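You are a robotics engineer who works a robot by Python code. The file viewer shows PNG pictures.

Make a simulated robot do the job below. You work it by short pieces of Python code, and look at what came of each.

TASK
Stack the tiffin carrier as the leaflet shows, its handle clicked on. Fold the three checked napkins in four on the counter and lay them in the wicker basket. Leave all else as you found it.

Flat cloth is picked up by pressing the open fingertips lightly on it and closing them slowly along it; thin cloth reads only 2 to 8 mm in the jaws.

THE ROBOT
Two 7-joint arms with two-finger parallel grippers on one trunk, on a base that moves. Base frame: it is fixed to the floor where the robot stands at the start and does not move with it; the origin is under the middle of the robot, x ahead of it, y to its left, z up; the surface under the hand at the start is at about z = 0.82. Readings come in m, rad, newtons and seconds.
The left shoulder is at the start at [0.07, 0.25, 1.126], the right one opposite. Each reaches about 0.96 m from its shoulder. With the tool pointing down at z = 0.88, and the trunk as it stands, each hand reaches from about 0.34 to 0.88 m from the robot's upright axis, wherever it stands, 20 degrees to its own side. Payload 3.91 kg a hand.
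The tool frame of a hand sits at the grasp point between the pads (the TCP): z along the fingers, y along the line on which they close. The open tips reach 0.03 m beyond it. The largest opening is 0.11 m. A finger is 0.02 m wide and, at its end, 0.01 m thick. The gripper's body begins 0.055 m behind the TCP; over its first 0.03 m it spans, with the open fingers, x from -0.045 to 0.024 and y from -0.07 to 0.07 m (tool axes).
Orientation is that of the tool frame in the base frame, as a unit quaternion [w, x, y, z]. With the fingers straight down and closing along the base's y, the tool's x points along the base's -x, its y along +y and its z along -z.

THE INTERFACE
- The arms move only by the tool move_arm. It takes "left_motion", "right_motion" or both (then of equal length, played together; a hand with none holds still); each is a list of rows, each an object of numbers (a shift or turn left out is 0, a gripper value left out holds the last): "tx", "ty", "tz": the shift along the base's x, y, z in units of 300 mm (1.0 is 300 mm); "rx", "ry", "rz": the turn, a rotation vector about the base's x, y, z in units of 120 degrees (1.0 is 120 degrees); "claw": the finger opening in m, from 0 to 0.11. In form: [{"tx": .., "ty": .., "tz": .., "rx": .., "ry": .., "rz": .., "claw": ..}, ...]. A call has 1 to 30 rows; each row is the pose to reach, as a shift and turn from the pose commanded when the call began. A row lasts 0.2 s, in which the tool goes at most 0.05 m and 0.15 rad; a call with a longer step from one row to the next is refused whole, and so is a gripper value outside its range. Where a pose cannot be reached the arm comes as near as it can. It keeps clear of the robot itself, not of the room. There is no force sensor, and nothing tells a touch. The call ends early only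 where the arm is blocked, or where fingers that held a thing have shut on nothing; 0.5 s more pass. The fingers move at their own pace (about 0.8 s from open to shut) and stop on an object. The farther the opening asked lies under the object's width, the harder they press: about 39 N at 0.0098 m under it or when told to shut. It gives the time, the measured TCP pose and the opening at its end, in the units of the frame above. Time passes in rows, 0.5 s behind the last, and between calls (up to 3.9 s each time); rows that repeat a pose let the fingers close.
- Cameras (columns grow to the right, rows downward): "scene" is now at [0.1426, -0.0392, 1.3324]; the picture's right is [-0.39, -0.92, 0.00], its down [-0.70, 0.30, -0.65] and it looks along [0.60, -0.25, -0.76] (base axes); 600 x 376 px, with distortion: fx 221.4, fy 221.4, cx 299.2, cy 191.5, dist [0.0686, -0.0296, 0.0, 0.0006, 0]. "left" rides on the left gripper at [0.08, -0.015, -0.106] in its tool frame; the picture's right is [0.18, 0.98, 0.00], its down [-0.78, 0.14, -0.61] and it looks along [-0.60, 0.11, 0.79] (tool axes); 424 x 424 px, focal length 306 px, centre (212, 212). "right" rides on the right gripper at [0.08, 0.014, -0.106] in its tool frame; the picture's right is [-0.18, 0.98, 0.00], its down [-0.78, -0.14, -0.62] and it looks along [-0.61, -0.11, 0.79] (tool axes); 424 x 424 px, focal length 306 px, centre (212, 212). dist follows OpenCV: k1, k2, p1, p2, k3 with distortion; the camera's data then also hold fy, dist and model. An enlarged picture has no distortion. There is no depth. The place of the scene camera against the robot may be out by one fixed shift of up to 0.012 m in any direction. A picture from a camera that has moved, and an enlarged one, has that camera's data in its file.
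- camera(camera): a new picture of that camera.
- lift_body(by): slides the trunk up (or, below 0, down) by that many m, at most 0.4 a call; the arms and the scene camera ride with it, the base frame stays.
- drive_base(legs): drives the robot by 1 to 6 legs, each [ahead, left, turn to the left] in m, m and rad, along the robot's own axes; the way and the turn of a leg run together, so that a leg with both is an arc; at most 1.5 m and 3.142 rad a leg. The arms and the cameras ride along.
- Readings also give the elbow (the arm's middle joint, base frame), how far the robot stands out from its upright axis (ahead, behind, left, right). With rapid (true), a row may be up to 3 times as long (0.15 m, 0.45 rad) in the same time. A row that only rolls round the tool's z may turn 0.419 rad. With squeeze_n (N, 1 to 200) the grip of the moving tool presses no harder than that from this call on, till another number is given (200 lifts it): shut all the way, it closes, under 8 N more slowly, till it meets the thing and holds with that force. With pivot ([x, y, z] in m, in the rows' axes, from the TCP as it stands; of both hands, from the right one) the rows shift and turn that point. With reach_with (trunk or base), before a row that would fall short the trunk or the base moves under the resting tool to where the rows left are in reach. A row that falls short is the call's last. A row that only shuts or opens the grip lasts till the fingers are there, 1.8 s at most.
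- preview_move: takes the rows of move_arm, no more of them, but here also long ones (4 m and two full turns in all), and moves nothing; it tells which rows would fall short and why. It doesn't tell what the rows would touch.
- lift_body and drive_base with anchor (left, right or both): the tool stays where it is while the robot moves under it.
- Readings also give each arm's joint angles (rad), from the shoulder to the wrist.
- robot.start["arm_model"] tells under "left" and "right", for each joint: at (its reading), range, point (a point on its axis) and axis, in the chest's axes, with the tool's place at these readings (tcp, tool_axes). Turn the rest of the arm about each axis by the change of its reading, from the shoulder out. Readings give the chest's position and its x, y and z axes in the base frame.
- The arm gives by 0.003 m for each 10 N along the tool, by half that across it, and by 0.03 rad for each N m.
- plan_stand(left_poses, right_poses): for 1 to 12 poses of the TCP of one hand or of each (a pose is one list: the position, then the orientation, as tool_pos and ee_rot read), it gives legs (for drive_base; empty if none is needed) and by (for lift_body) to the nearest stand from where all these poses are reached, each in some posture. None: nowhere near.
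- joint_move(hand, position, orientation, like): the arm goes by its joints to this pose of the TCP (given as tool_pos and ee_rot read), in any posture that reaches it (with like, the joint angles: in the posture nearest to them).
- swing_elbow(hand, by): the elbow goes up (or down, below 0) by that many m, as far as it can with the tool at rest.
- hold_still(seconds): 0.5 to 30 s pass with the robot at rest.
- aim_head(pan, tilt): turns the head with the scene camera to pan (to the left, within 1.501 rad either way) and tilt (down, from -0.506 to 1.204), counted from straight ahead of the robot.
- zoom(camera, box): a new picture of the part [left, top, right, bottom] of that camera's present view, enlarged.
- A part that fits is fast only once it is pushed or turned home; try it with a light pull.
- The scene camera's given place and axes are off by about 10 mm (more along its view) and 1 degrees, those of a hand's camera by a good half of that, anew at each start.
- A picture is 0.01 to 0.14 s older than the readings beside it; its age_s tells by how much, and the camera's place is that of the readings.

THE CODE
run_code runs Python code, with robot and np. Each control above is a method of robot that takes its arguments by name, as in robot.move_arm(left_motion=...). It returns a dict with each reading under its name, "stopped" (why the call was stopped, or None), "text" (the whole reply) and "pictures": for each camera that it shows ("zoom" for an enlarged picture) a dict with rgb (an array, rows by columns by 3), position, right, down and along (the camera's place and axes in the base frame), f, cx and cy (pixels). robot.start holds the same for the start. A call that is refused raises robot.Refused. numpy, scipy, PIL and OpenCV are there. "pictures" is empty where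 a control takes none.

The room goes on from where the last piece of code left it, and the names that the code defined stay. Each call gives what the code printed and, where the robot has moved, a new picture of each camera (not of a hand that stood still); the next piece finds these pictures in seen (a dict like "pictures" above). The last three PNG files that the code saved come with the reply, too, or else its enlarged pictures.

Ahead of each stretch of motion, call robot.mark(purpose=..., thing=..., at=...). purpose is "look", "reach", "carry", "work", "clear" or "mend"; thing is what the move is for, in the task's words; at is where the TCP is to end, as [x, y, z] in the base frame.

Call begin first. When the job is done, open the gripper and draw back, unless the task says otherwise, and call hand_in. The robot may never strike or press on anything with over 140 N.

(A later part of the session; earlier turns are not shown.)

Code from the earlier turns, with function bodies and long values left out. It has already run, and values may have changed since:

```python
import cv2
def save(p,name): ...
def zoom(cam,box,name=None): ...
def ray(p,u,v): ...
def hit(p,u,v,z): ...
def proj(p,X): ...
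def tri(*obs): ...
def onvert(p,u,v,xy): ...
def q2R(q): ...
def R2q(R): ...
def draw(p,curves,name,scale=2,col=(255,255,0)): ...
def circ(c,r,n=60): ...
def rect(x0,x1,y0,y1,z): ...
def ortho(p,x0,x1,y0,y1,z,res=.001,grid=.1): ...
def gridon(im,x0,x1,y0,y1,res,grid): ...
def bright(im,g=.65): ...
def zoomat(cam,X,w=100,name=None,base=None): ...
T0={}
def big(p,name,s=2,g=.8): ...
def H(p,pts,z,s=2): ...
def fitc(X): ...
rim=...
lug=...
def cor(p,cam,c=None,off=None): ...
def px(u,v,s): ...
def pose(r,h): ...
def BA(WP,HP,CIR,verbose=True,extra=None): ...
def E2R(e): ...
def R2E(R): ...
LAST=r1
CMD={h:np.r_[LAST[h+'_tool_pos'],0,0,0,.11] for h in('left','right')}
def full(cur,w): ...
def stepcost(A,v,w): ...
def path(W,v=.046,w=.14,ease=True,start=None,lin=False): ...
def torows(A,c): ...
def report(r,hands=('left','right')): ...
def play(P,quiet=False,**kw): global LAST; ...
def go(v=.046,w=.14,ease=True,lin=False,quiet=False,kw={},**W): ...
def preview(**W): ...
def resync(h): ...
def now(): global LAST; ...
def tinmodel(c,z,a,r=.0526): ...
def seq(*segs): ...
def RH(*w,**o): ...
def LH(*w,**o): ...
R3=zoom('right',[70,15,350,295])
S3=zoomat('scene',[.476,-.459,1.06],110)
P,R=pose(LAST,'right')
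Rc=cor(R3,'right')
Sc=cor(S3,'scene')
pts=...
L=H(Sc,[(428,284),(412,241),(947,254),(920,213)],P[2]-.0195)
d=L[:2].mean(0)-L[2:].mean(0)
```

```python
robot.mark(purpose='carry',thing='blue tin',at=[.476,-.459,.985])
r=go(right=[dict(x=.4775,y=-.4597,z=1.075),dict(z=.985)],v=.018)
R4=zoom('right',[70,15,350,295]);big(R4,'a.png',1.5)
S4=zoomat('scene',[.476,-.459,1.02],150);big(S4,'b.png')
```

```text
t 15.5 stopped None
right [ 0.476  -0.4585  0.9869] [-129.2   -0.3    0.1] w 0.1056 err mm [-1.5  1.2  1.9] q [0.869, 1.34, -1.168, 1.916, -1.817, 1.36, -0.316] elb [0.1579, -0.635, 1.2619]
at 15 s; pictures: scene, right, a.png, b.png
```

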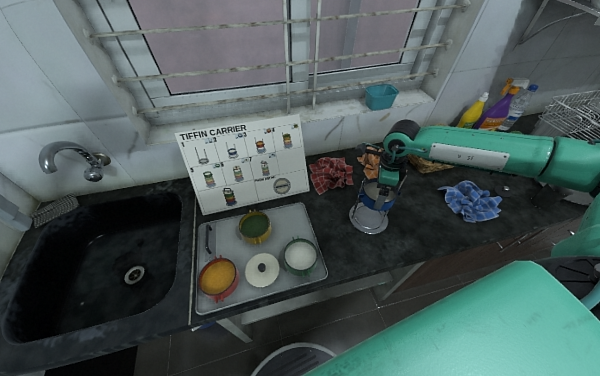

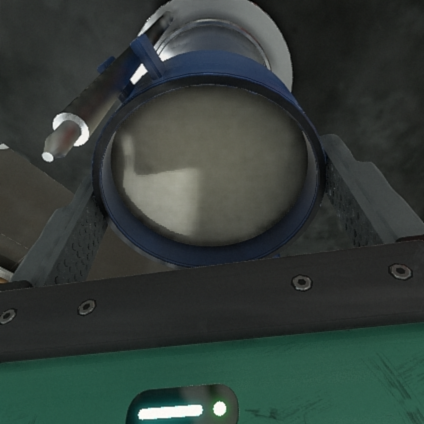

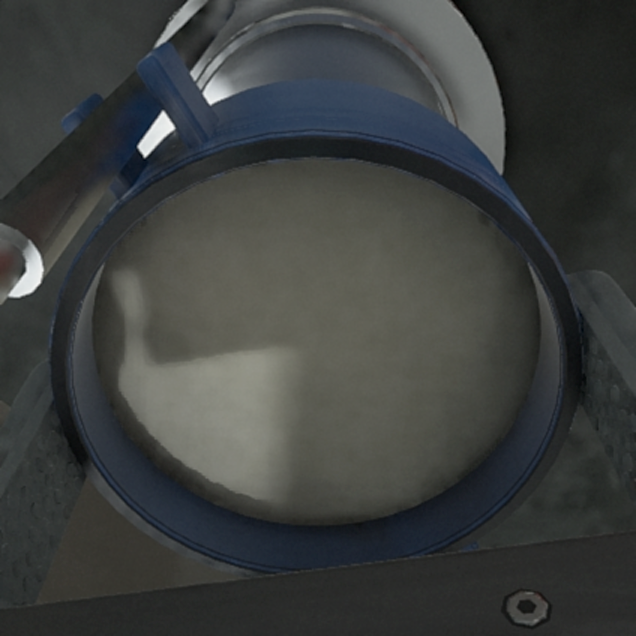

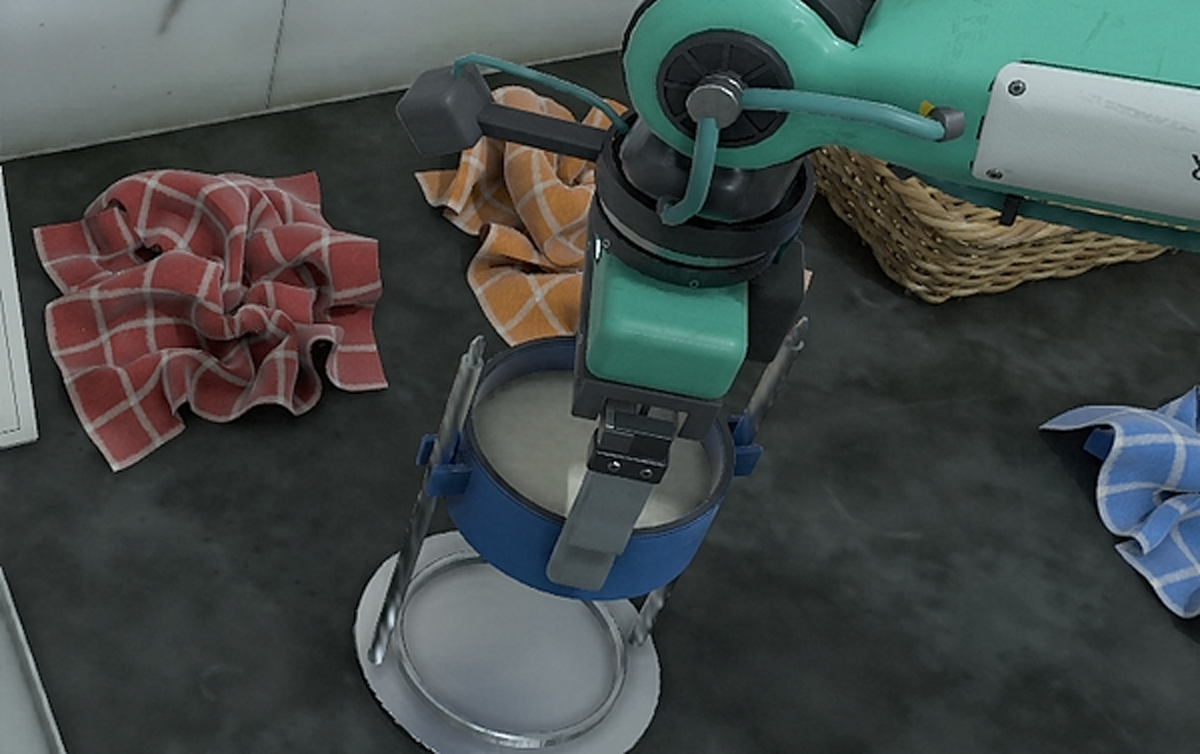

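```python
robot.mark(purpose='carry',thing='blue tin',at=[.476,-.459,.883])
r=play(seq(RH(dict(z=.897),v=.025),RH(dict(z=.881),v=.008,ease=False)))
S5=zoomat('scene',[.476,-.459,.96],150);big(S5,'b.png')
S5b=zoomat('scene',[.476,-.459,.85],70);big(S5b,'a.png')
```

```text
t 17.3 stopped None
right [ 0.4755 -0.4583  0.883 ] [-129.    -0.4    0.1] w 0.1056 err mm [-2.   1.4  2. ] q [0.787, 1.243, -1.292, 1.775, -1.925, 1.173, -0.318] elb [0.1781, -0.6231, 1.2261]
at 17 s; pictures: scene, right, b.png, a.png
```

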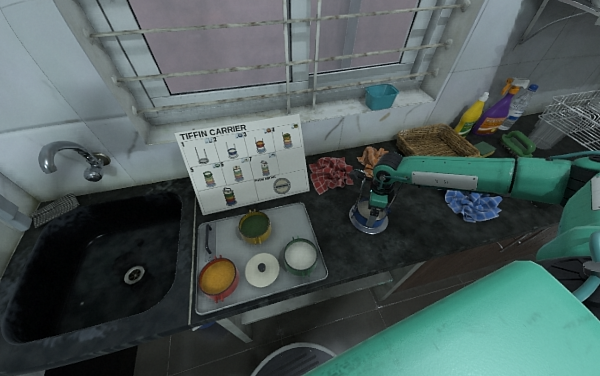

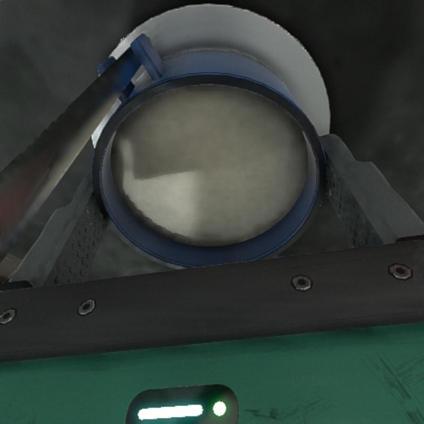

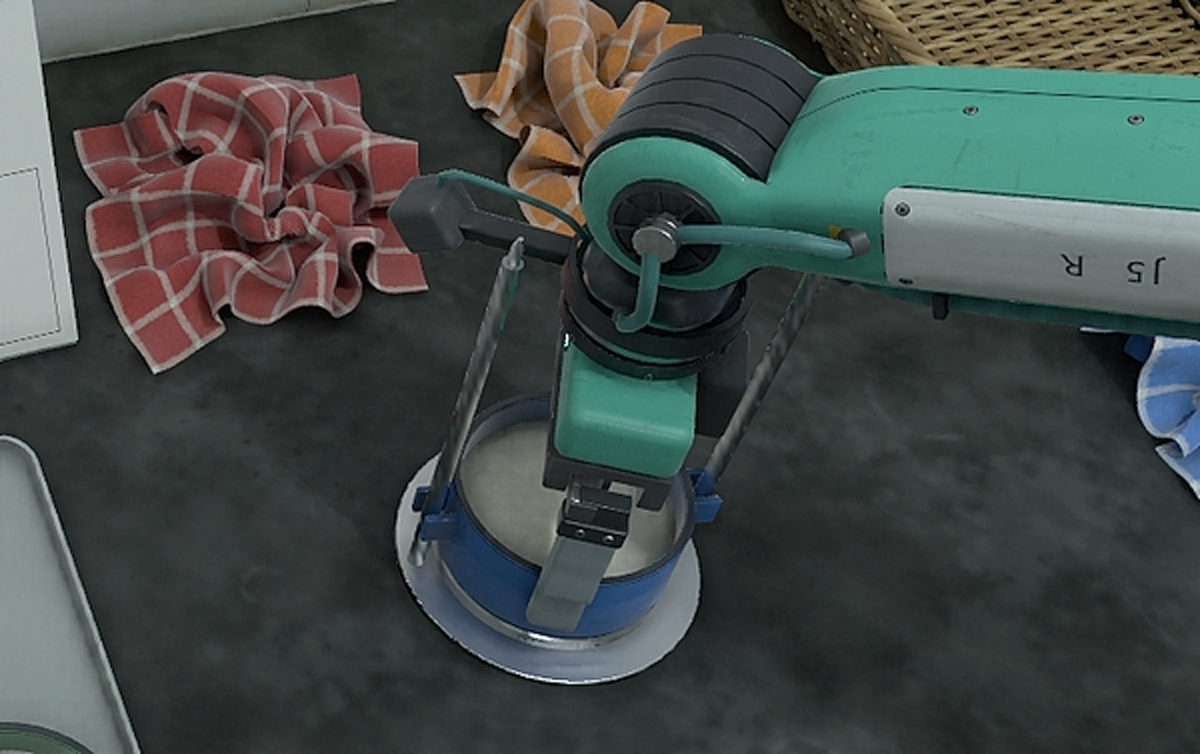

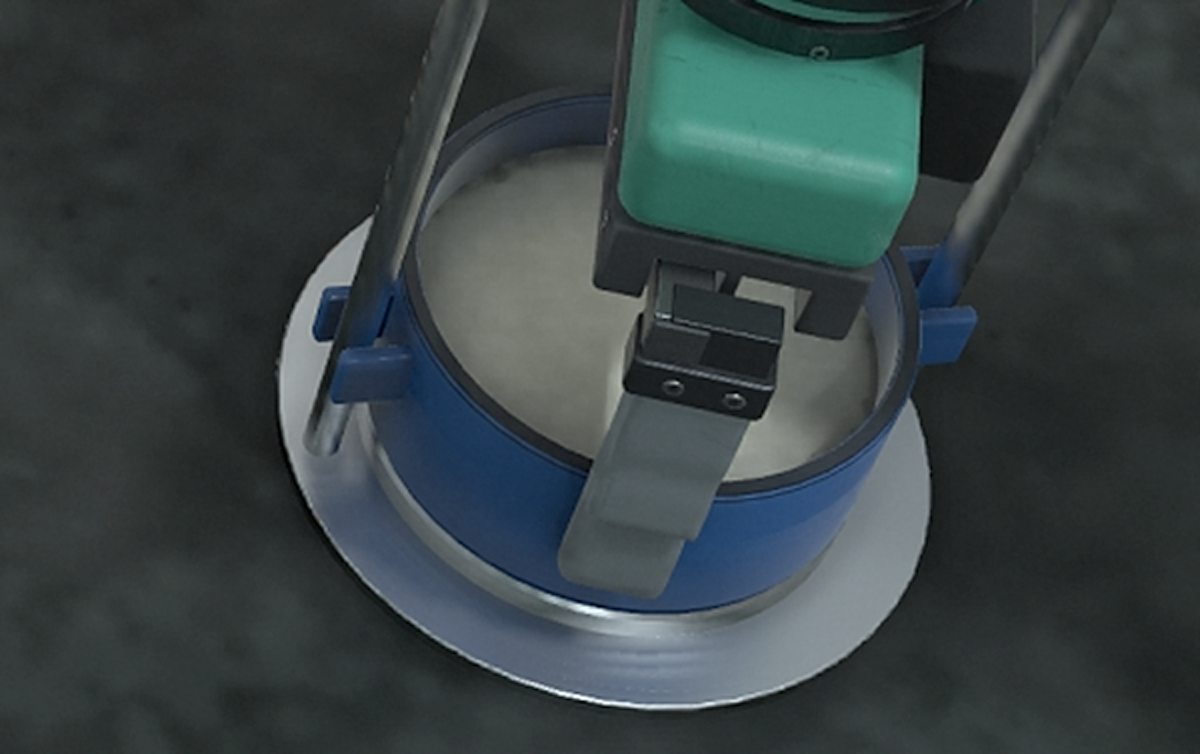

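```python
def oncyl(p,u,v,c,r,s=2):
    o,d=ray(p,*px(u,v,s));a=d[:2]@d[:2];m=o[:2]-np.array(c);b=2*m@d[:2];cc=m@m-r*r;t=(-b-np.sqrt(b*b-4*a*cc))/(2*a);return o+t*d
Sc=cor(S5b,'scene');cF=[.4763,-.4585]
print('rim',oncyl(Sc,530,442,cF,.053),'tin bottom',oncyl(Sc,500,573,cF,.053),oncyl(Sc,720,604,cF,.053),'ring bottom',oncyl(Sc,490,594,cF,.053),oncyl(Sc,720,630,cF,.053))
Tb=cor(T0['base'],'scene');print('ring top',oncyl(Tb,520,510,cF,.053),'bottom',oncyl(Tb,515,523,cF,.053))
Tb=cor(T0['blue'],'scene');cb=[.5645,-.1796];print('tin rim',oncyl(Tb,560,499,cb,.053),'bottom',oncyl(Tb,570,616,cb,.053))
save(bright(cv2.resize(zoomat('scene',[.445,-.425,.83],30)['rgb'],None,fx=2,fy=2)),'a.png')
save(bright(cv2.resize(T0['base']['rgb'][180:310,180:420],None,fx=5,fy=5,interpolation=cv2.INTER_CUBIC)),'b.png')
```

```text
rim [ 0.4536 -0.4106  0.875 ] tin bottom [ 0.4498 -0.4126  0.829 ] [ 0.4242 -0.4487  0.832 ] ring bottom [ 0.45   -0.4125  0.8202] [ 0.4237 -0.4521  0.82  ]
ring top [ 0.4487 -0.4132  0.8214] bottom [ 0.4487 -0.4133  0.8165]
tin rim [ 0.5219 -0.148   0.8729] bottom [ 0.5222 -0.1476  0.8303]
at 17 s; pictures: a.png, b.png
```

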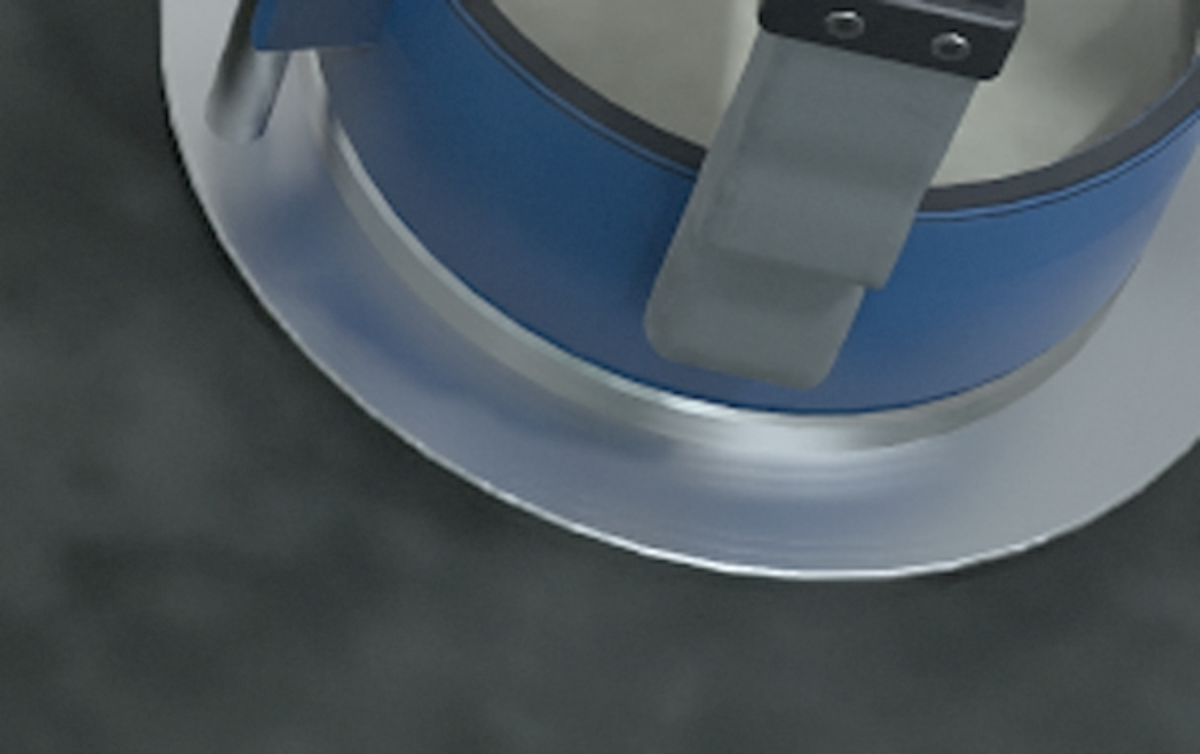

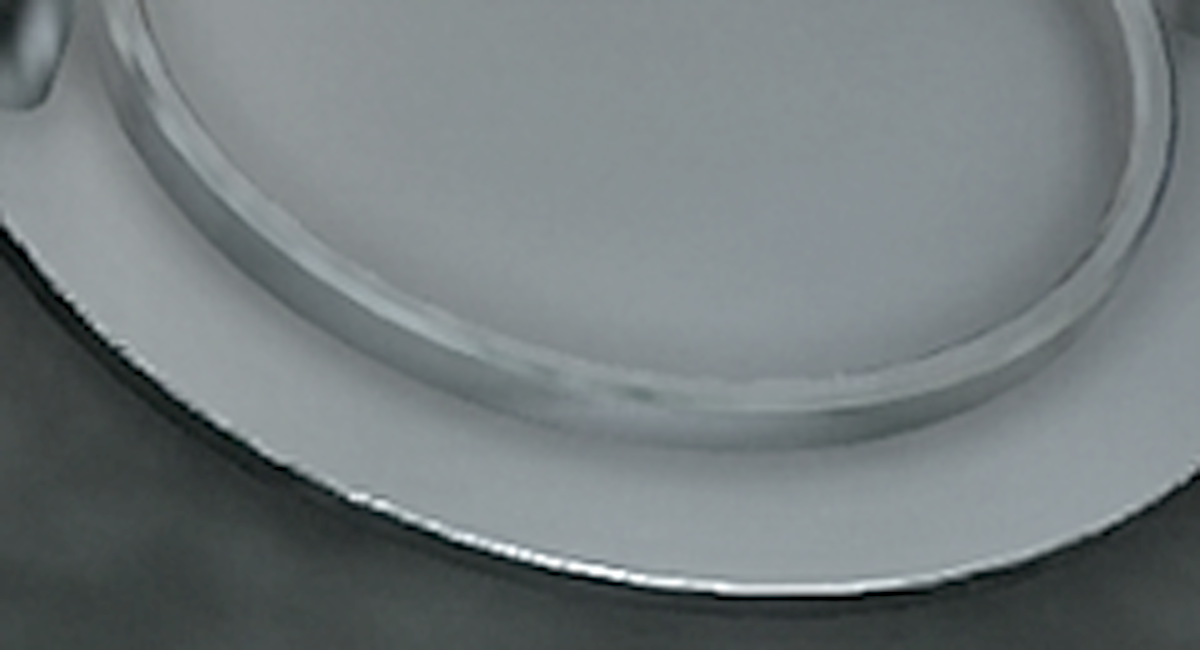

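```python
robot.mark(purpose='carry',thing='blue tin',at=[.476,-.459,.879])
r=play(seq(RH(dict(z=.8762),v=.003,ease=False)))
save(bright(cv2.resize(zoomat('scene',[.46,-.44,.84],50)['rgb'],None,fx=2,fy=2)),'a.png')
```

```text
t 17.9 stopped None
right [ 0.476  -0.4583  0.8799] [-129.1   -0.1    0.3] w 0.1056 err mm [-1.5  1.4  3.7] q [0.782, 1.241, -1.292, 1.772, -1.93, 1.162, -0.318] elb [0.1781, -0.6221, 1.2249]
at 18 s; pictures: scene, a.png
```

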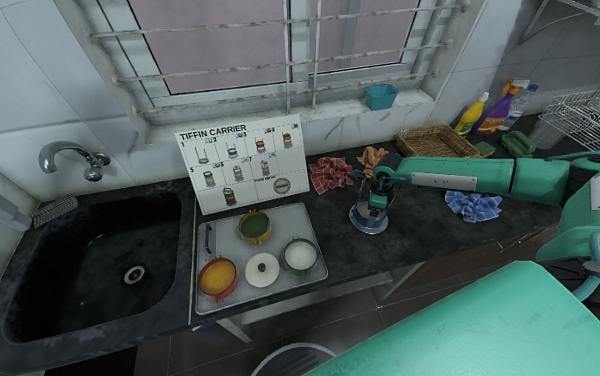

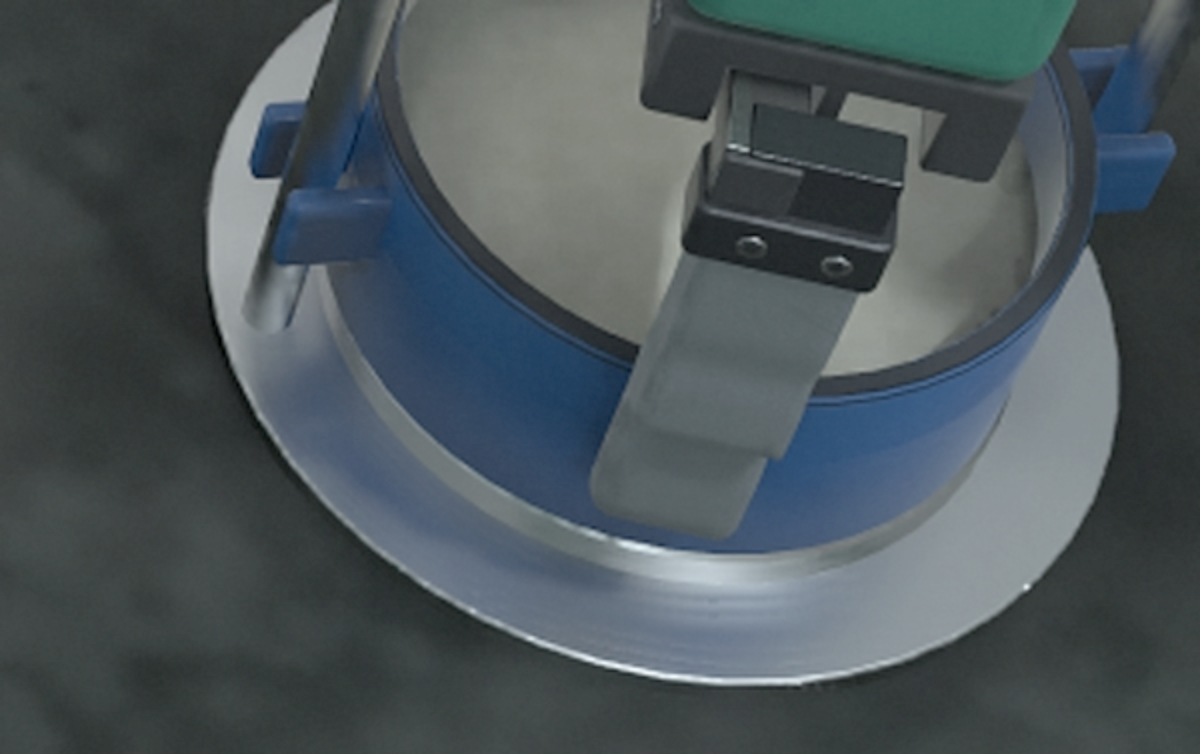

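```python
TIN={}
for n in rim:
    p=cor(T0[n],'scene');c,r_,e=fitc(H(p,rim[n],.872));L=H(p,lug[n],.8635);d=L[:2].mean(0)-L[2:].mean(0);TIN[n]=(c,np.degrees(np.arctan2(d[1],d[0])));print(n,c,2*r_,TIN[n][1])
c=TIN['red'][0]
W=[dict(z=1.085),dict(p=[.475,-.40,1.125],yaw=-115),dict(p=[.46,-.05,1.06],yaw=-48),dict(p=[c[0],c[1],.925],yaw=-27.7)]
pv=preview(right=W)
if 'every row is in reach' in pv['text']:
    robot.mark(purpose='clear',thing='blue tin',at=[.476,-.459,1.07])
    r=play(seq(RH(dict(claw=.11),one=True),RH(dict(z=1.07),v=.04)))
    robot.mark(purpose='reach',thing='red tin',at=[c[0],c[1],.925])
    r=go(right=[dict(p=[.476,-.445,1.105],yaw=-126),dict(p=[.472,-.36,1.12],yaw=-108)]+W[2:])
    R2=zoom('right',[100,10,320,230]);draw(cor(R2,'right'),tinmodel(c-[.002,-.001],.872,TIN['red'][1]),'a.png',2.5)
    big(zoomat('scene',[.476,-.459,.88],90),'b.png')
```

```text
blue [ 0.565 -0.18 ] 0.10492378345156353 -8.344259206830833
yellow [ 0.5825 -0.0572] 0.10531037031765796 -7.672393573222348
red [0.4572 0.0865] 0.10557307402996748 -8.10374430532178
green [ 0.4219 -0.1598] 0.1047815348439376 -8.438709174902694
every row is in reach
t 20.2 stopped None
right [ 0.4752 -0.4583  1.0723] [-129.3    0.     0.3] w 0.11 err mm [-2.3  1.4  2.3] q [0.991, 1.391, -1.094, 1.983, -1.705, 1.518, -0.314] elb [0.1501, -0.6399, 1.2852]
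t 24.8 stopped None
right [0.4547 0.0871 0.9279] [-28.    0.1   0.2] w 0.11 err mm [-2.5  0.6  2.9] q [1.112, 0.134, -1.614, 1.669, -2.04, 1.513, -1.094] elb [0.4278, -0.2839, 1.1489]
at 25 s; pictures: scene, right, a.png, b.png
```

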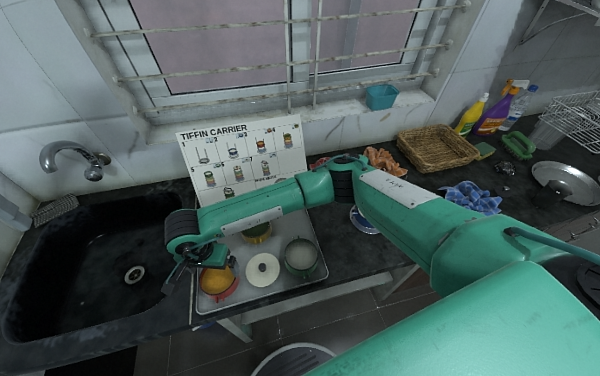

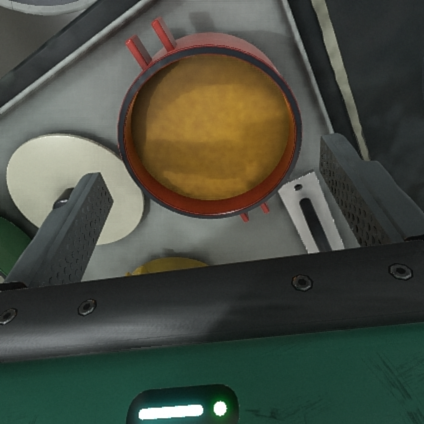

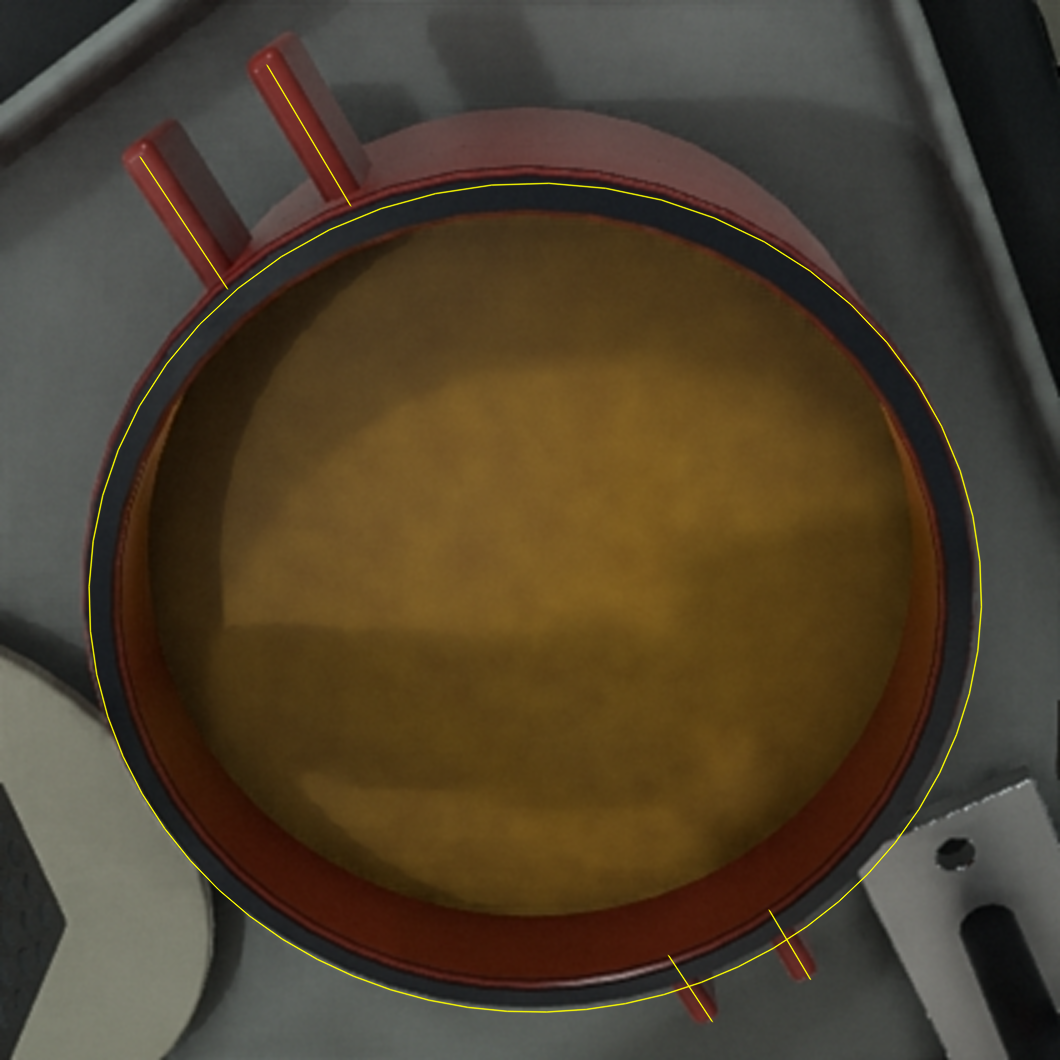

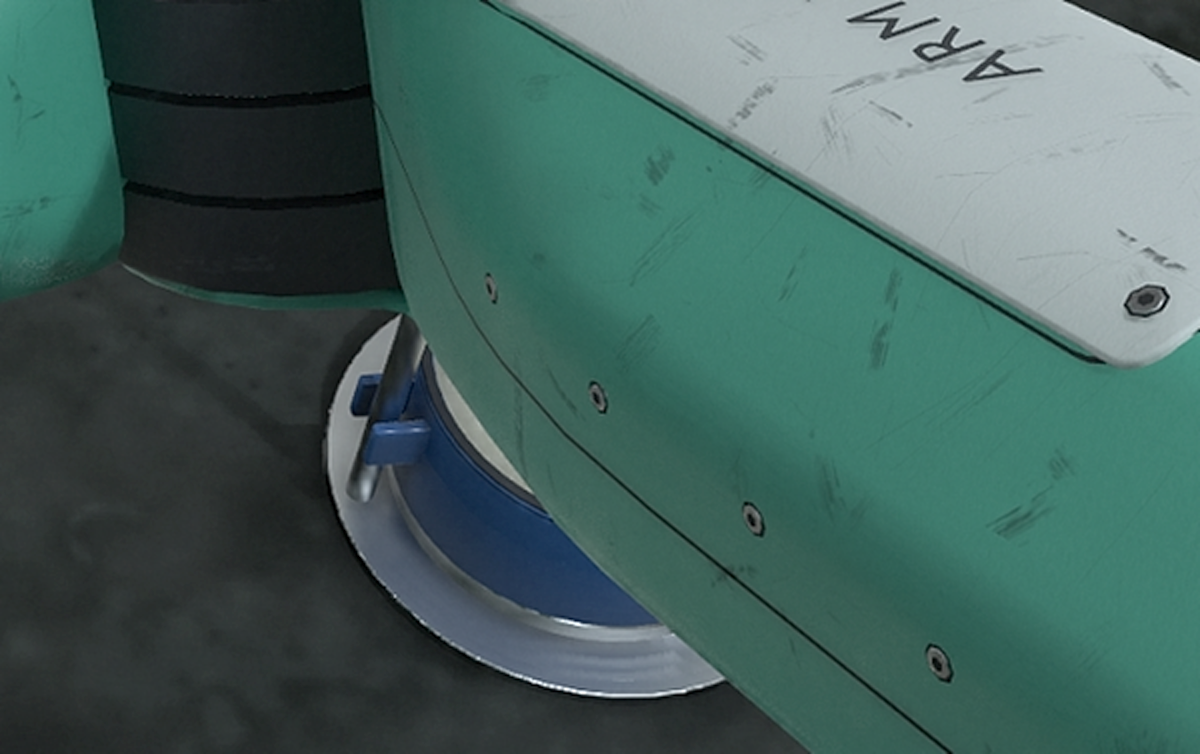

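```python
robot.mark(purpose='reach',thing='red tin',at=[.4544,.0872,.881])
r=play(seq(RH(dict(p=[.4567,.0866,.878]),v=.018),RH(dict(claw=.09),one=True)))
def overrods(name,first):
    robot.mark(purpose='carry',thing=name,at=[.476,-.459,1.09])
    r=go(right=first+[dict(p=[.48,-.445,1.122],yaw=-126),dict(p=[.4775,-.4597,1.088],yaw=-128.8)],v=.042)
    global R3,S3
    R3=zoom('right',[70,15,350,295]);S3=zoomat('scene',[.476,-.459,1.04],110)
    P,R=pose(LAST,'right')
    rods=[np.array([[*xy,z] for z in(1.0247,1.038,P[2]-.0175)]) for xy in([.4950,-.399],[.4547,-.5165])]
    draw(cor(R3,'right'),rods+[circ(x[-1],.004) for x in rods]+[circ(x[0],.004) for x in rods],'a.png',2.5);big(S3,'b.png')
if .10<r['right_gripper_width']<.108:
    overrods('red tin',[dict(z=.945),dict(p=[.462,-.05,1.07],yaw=-52),dict(p=[.476,-.3,1.13],yaw=-100)])
```

```text
t 26.7 stopped None
right [0.4547 0.0875 0.88  ] [-28.    0.    0.1] w 0.1056 err mm [-2.   0.9  2. ] q [1.059, 0.122, -1.662, 1.592, -2.091, 1.438, -1.126] elb [0.4181, -0.2791, 1.129]
t 31.5 stopped None
right [ 0.476  -0.458   1.0905] [-129.1   -0.3    0. ] w 0.1056 err mm [-1.5  1.7  2.5] q [1.068, 1.395, -1.131, 1.986, -1.674, 1.557, -0.316] elb [0.1509, -0.6409, 1.291]
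at 32 s; pictures: scene, right, a.png, b.png
```

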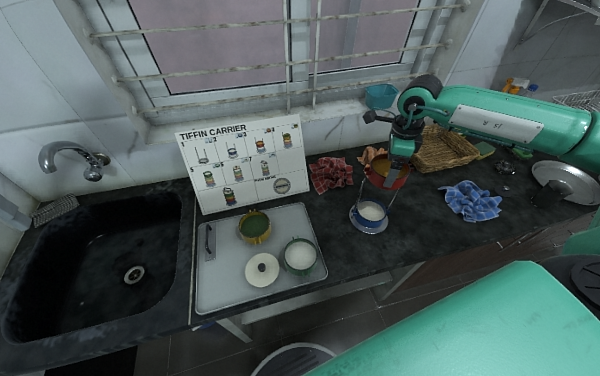

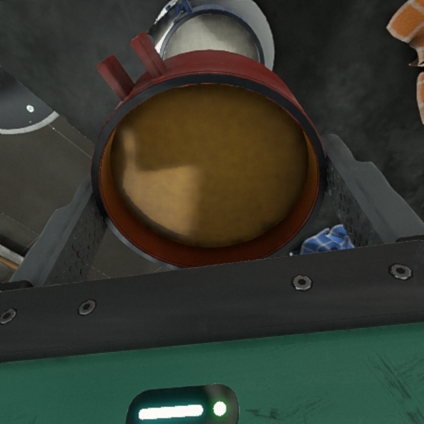

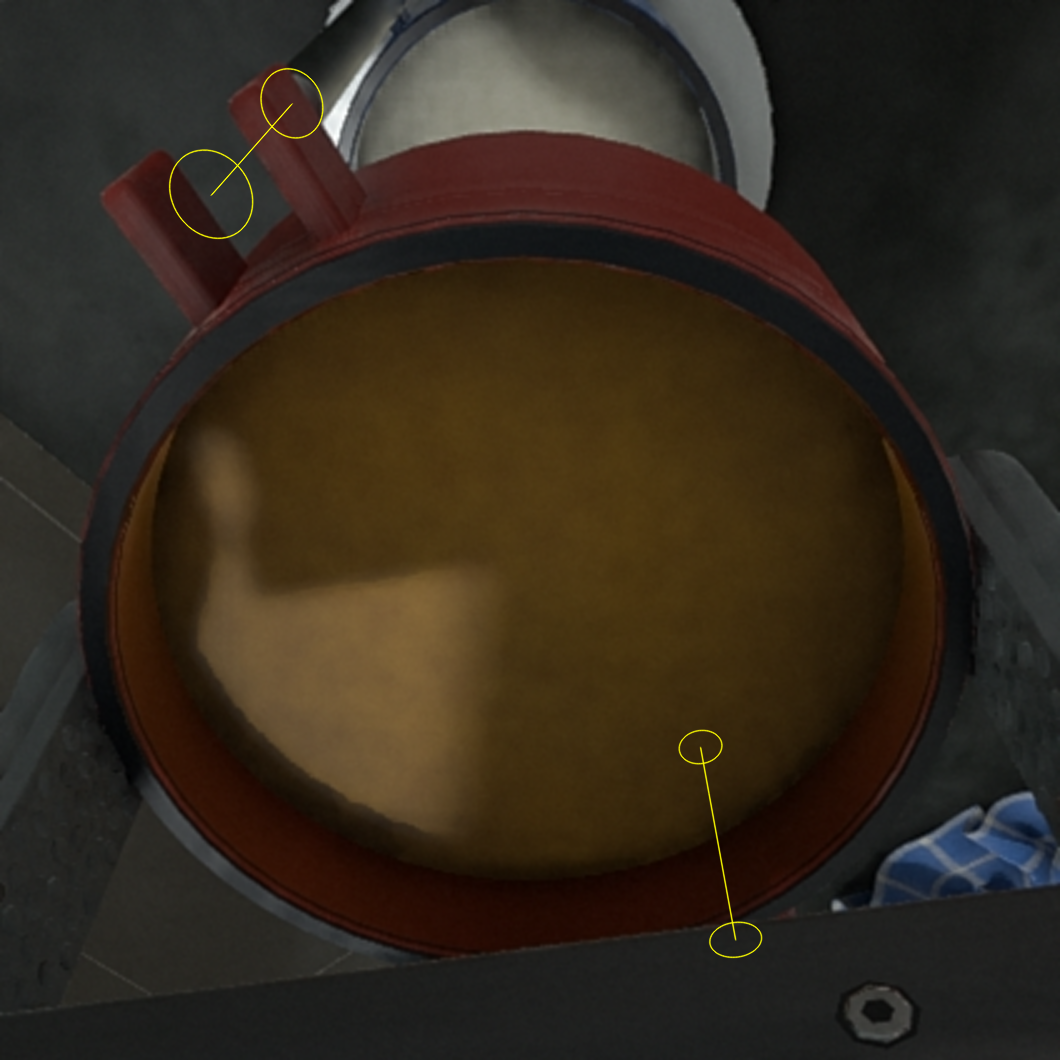

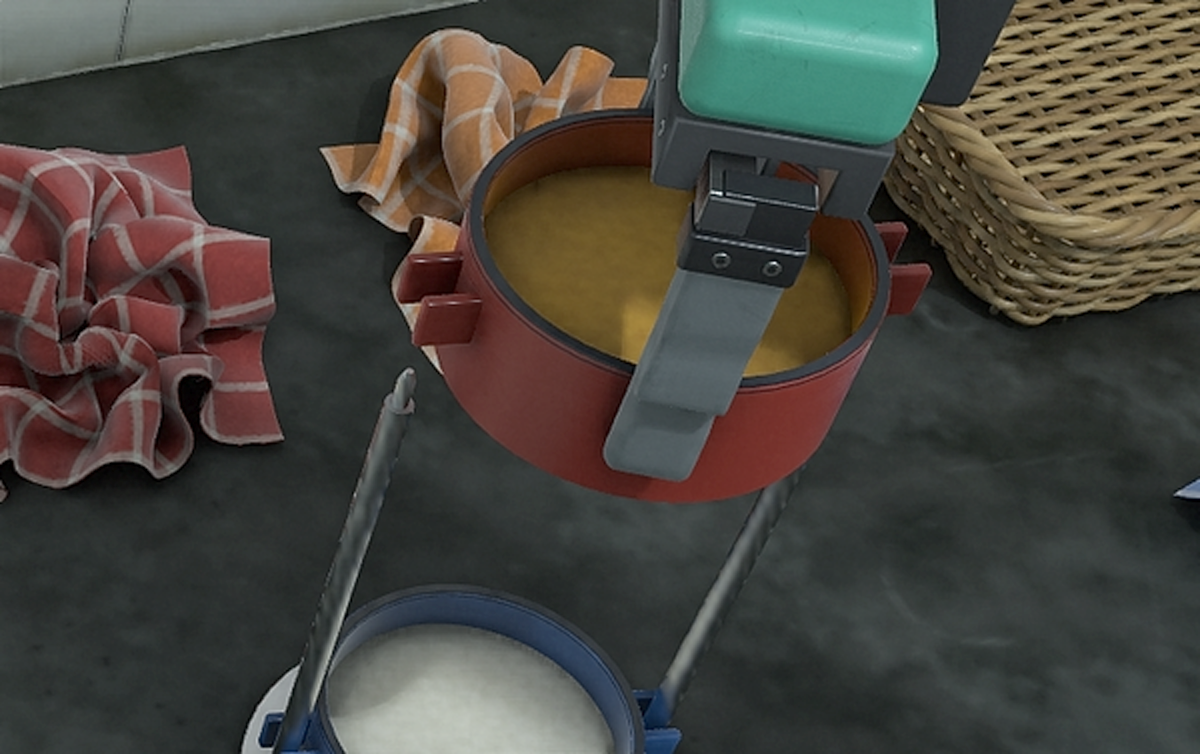

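```python
x=H(cor(S3,'scene'),[(399,407)],1.0247)[0];print(x)
if np.linalg.norm(x[:2]-[.4962,-.4005])<.0012:
    robot.mark(purpose='carry',thing='red tin',at=[.476,-.459,.923])
    r=play(seq(RH(dict(z=1.04),v=.018),RH(dict(z=.937),v=.032),RH(dict(z=.919),v=.007,ease=False)))
    big(zoomat('scene',[.47,-.45,.88],70),'a.png')
```

```text
[ 0.4956 -0.3995  1.0247]
t 34.4 stopped None
right [ 0.476  -0.458   0.9227] [-128.9   -0.2    0.2] w 0.1056 err mm [-1.5  1.7  3.7] q [0.869, 1.288, -1.311, 1.836, -1.878, 1.223, -0.314] elb [0.173, -0.6288, 1.246]
at 34 s; pictures: scene, right, a.png
```

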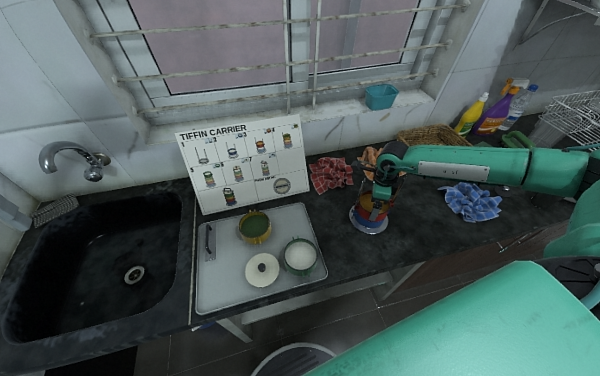

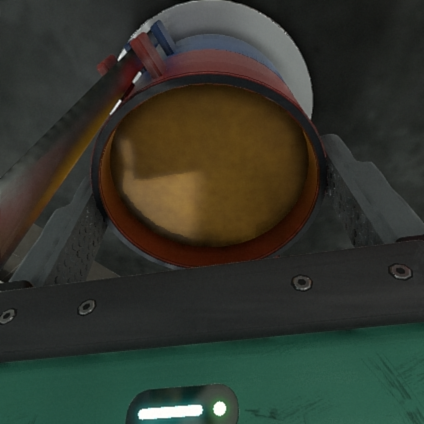

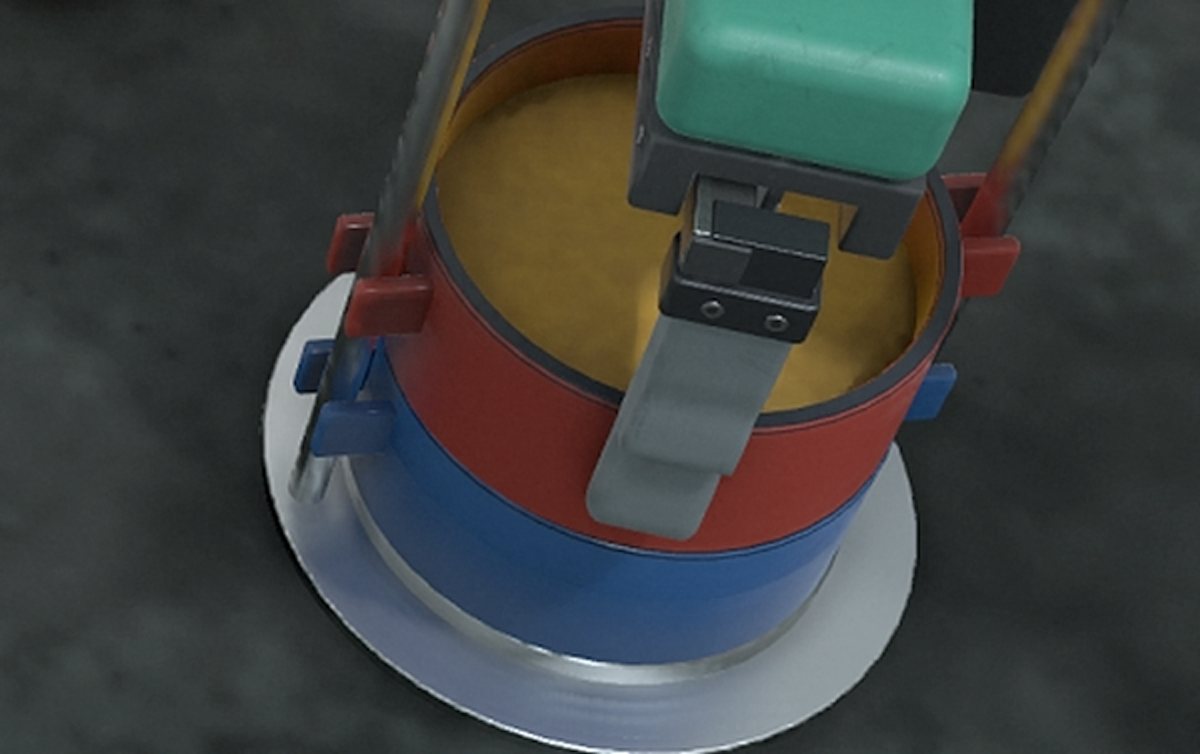

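```python
def nexttin(prev,n,mid):
    global R2
    c=TIN[n][0]
    robot.mark(purpose='clear',thing=prev+' tin',at=[.476,-.459,1.07])
    r=play(seq(RH(dict(claw=.11),one=True),RH(dict(z=1.06),v=.044,ease=False)),quiet=True)
    robot.mark(purpose='reach',thing=n+' tin',at=[c[0],c[1],.925])
    r=go(right=[dict(p=[.476,-.447,1.10],yaw=-126),dict(p=[.48,-.36,1.115],yaw=-106),mid,dict(p=[c[0]-.0003,c[1],.925],yaw=TIN[n][1]-19.7)])
    R2=zoom('right',[100,10,320,230]);P,R=pose(LAST,'right')
    draw(cor(R2,'right'),tinmodel((P+R@[.0008,-.0004,.055])[:2],.872,R2E(R)[0]+20.1,.0528),'a.png',2.5)
nexttin('red','yellow',dict(p=[.56,-.13,1.06],yaw=-48))
```

```text
t 41.0 stopped None
right [ 0.5814 -0.0565  0.9268] [-27.8  -0.3   0.1] w 0.11 err mm [-0.8  0.7  1.8] q [1.124, 0.396, -1.487, 1.546, -1.99, 1.466, -1.503] elb [0.41, -0.386, 1.1641]
at 41 s; pictures: scene, right, a.png
```

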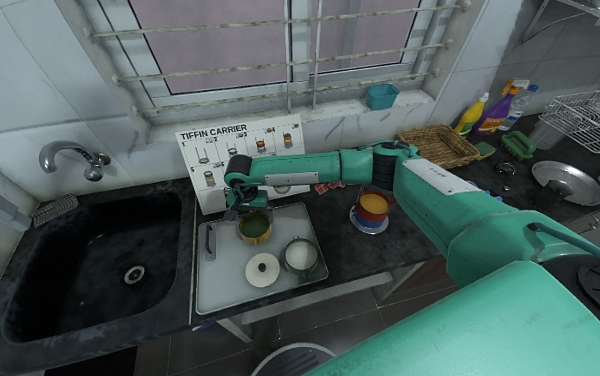

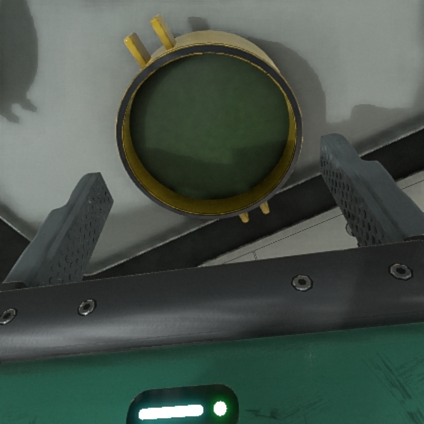

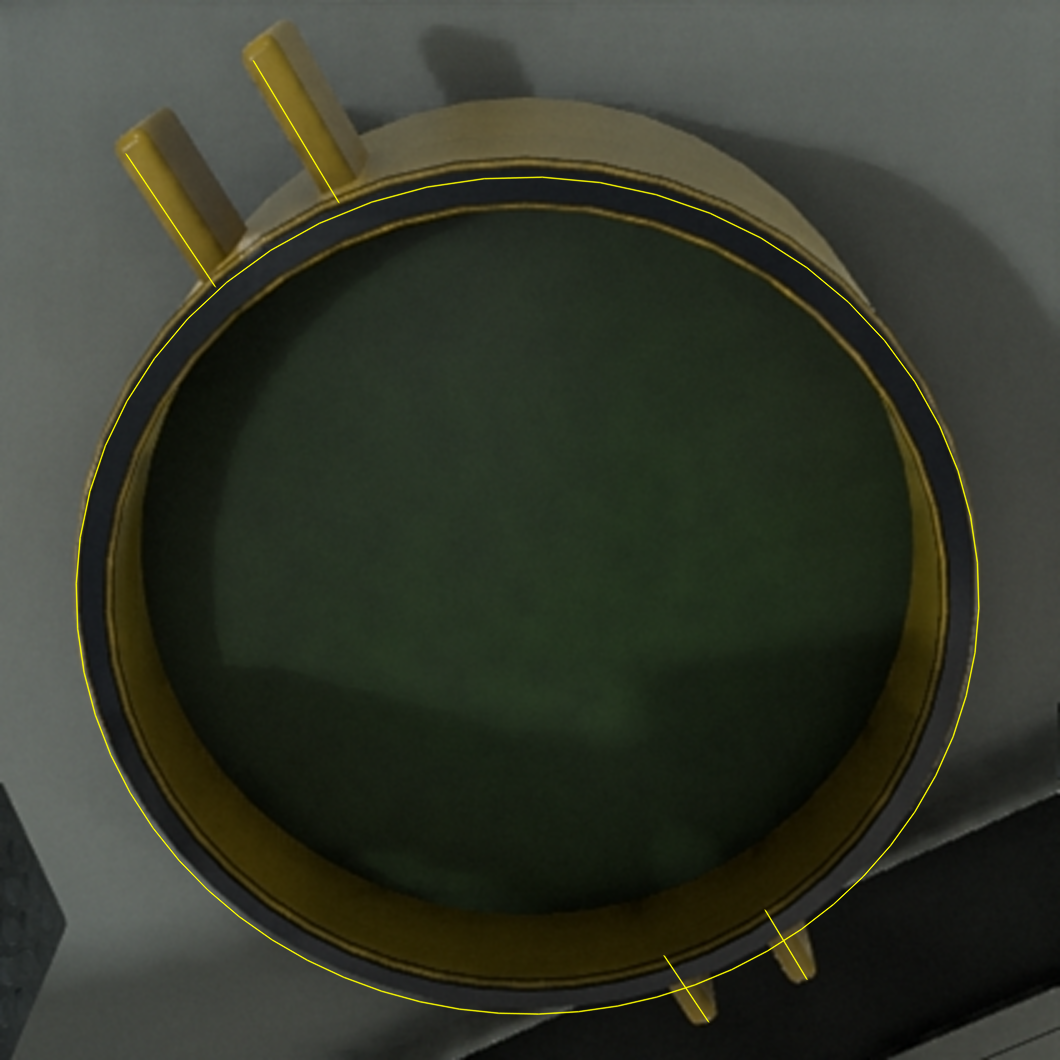

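```python
robot.mark(purpose='reach',thing='yellow tin',at=[.5802,-.056,.88])
r=play(seq(RH(dict(x=CMD['right'][0]-.001,y=CMD['right'][1]+.0005,z=.878),v=.018),RH(dict(claw=.09),one=True)))
if .10<r['right_gripper_width']<.108:
    overrods('yellow tin',[dict(z=.945),dict(p=[.555,-.16,1.075],yaw=-56),dict(p=[.505,-.33,1.13],yaw=-101)])
```

```text
t 42.9 stopped None
right [ 0.5806 -0.0556  0.8799] [-27.8  -0.4  -0. ] w 0.1056 err mm [-0.6  1.1  1.9] q [1.072, 0.372, -1.52, 1.473, -2.032, 1.395, -1.527] elb [0.4038, -0.3769, 1.1449]
t 47.4 stopped None
right [ 0.4764 -0.4581  1.0899] [-129.1   -0.2    0.2] w 0.1056 err mm [-1.1  1.6  1.9] q [1.091, 1.398, -1.159, 1.988, -1.676, 1.546, -0.312] elb [0.1511, -0.6411, 1.2931]
at 47 s; pictures: scene, right, a.png, b.png
```

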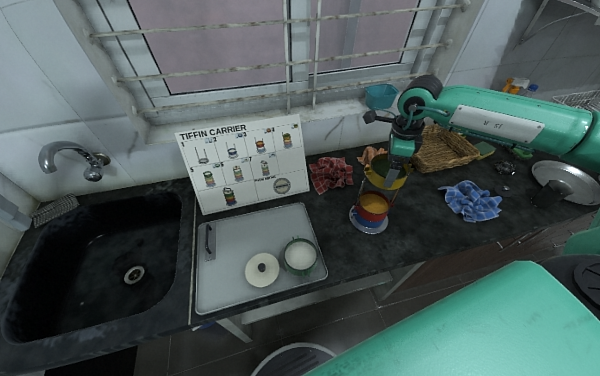

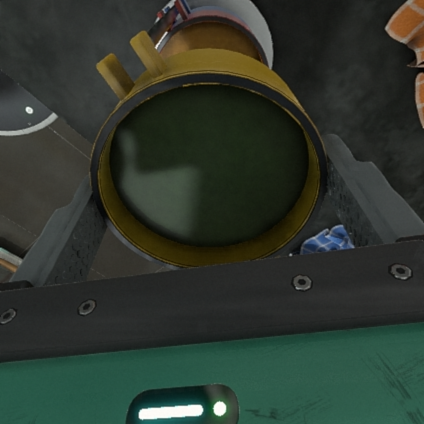

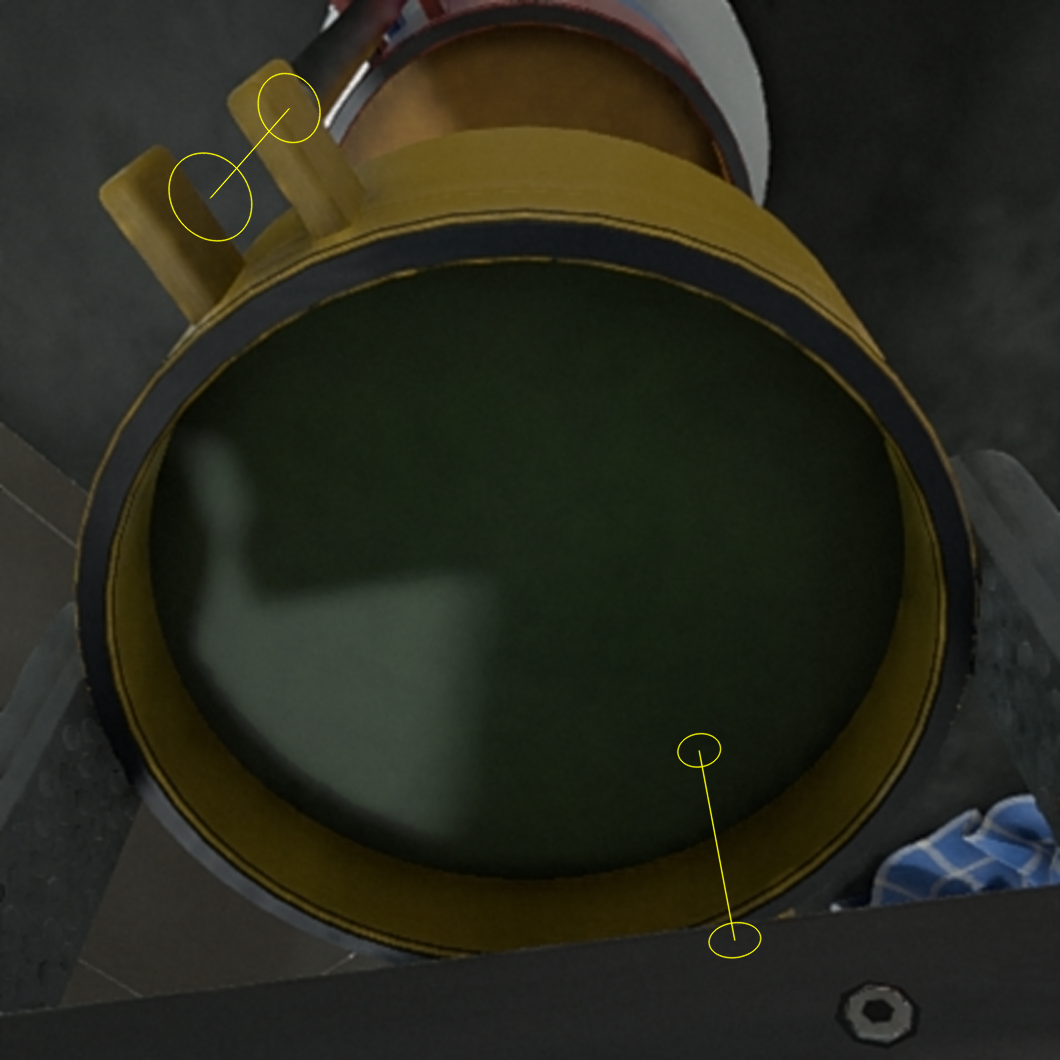

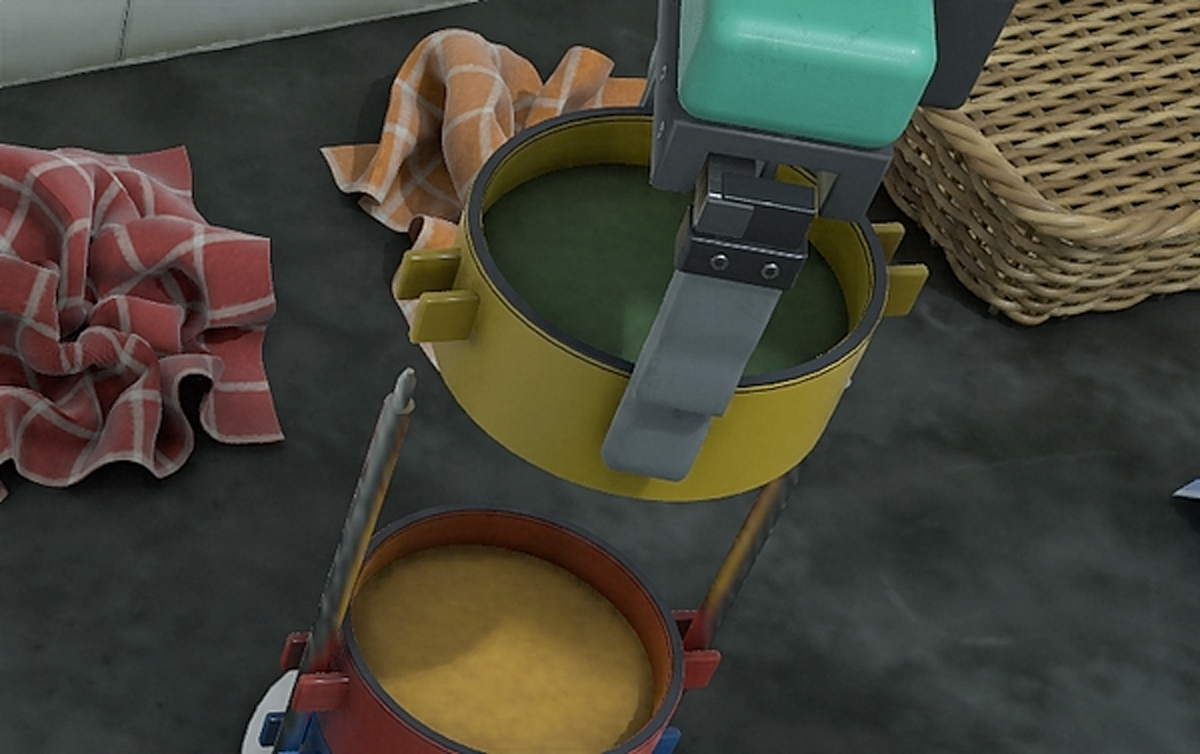

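```python
robot.mark(purpose='carry',thing='yellow tin',at=[.476,-.459,.966])
r=play(seq(RH(dict(x=.4771,y=-.4601,z=1.04),v=.018),RH(dict(z=.98),v=.03),RH(dict(z=.9625),v=.007,ease=False)))
big(zoomat('scene',[.47,-.45,.92],80),'a.png')
```

```text
t 50.2 stopped None
right [ 0.4757 -0.4585  0.965 ] [-129.    -0.1    0.3] w 0.1056 err mm [-1.4  1.6  2.5] q [0.902, 1.33, -1.257, 1.895, -1.836, 1.3, -0.312] elb [0.163, -0.6343, 1.26]
at 50 s; pictures: scene, right, a.png
```

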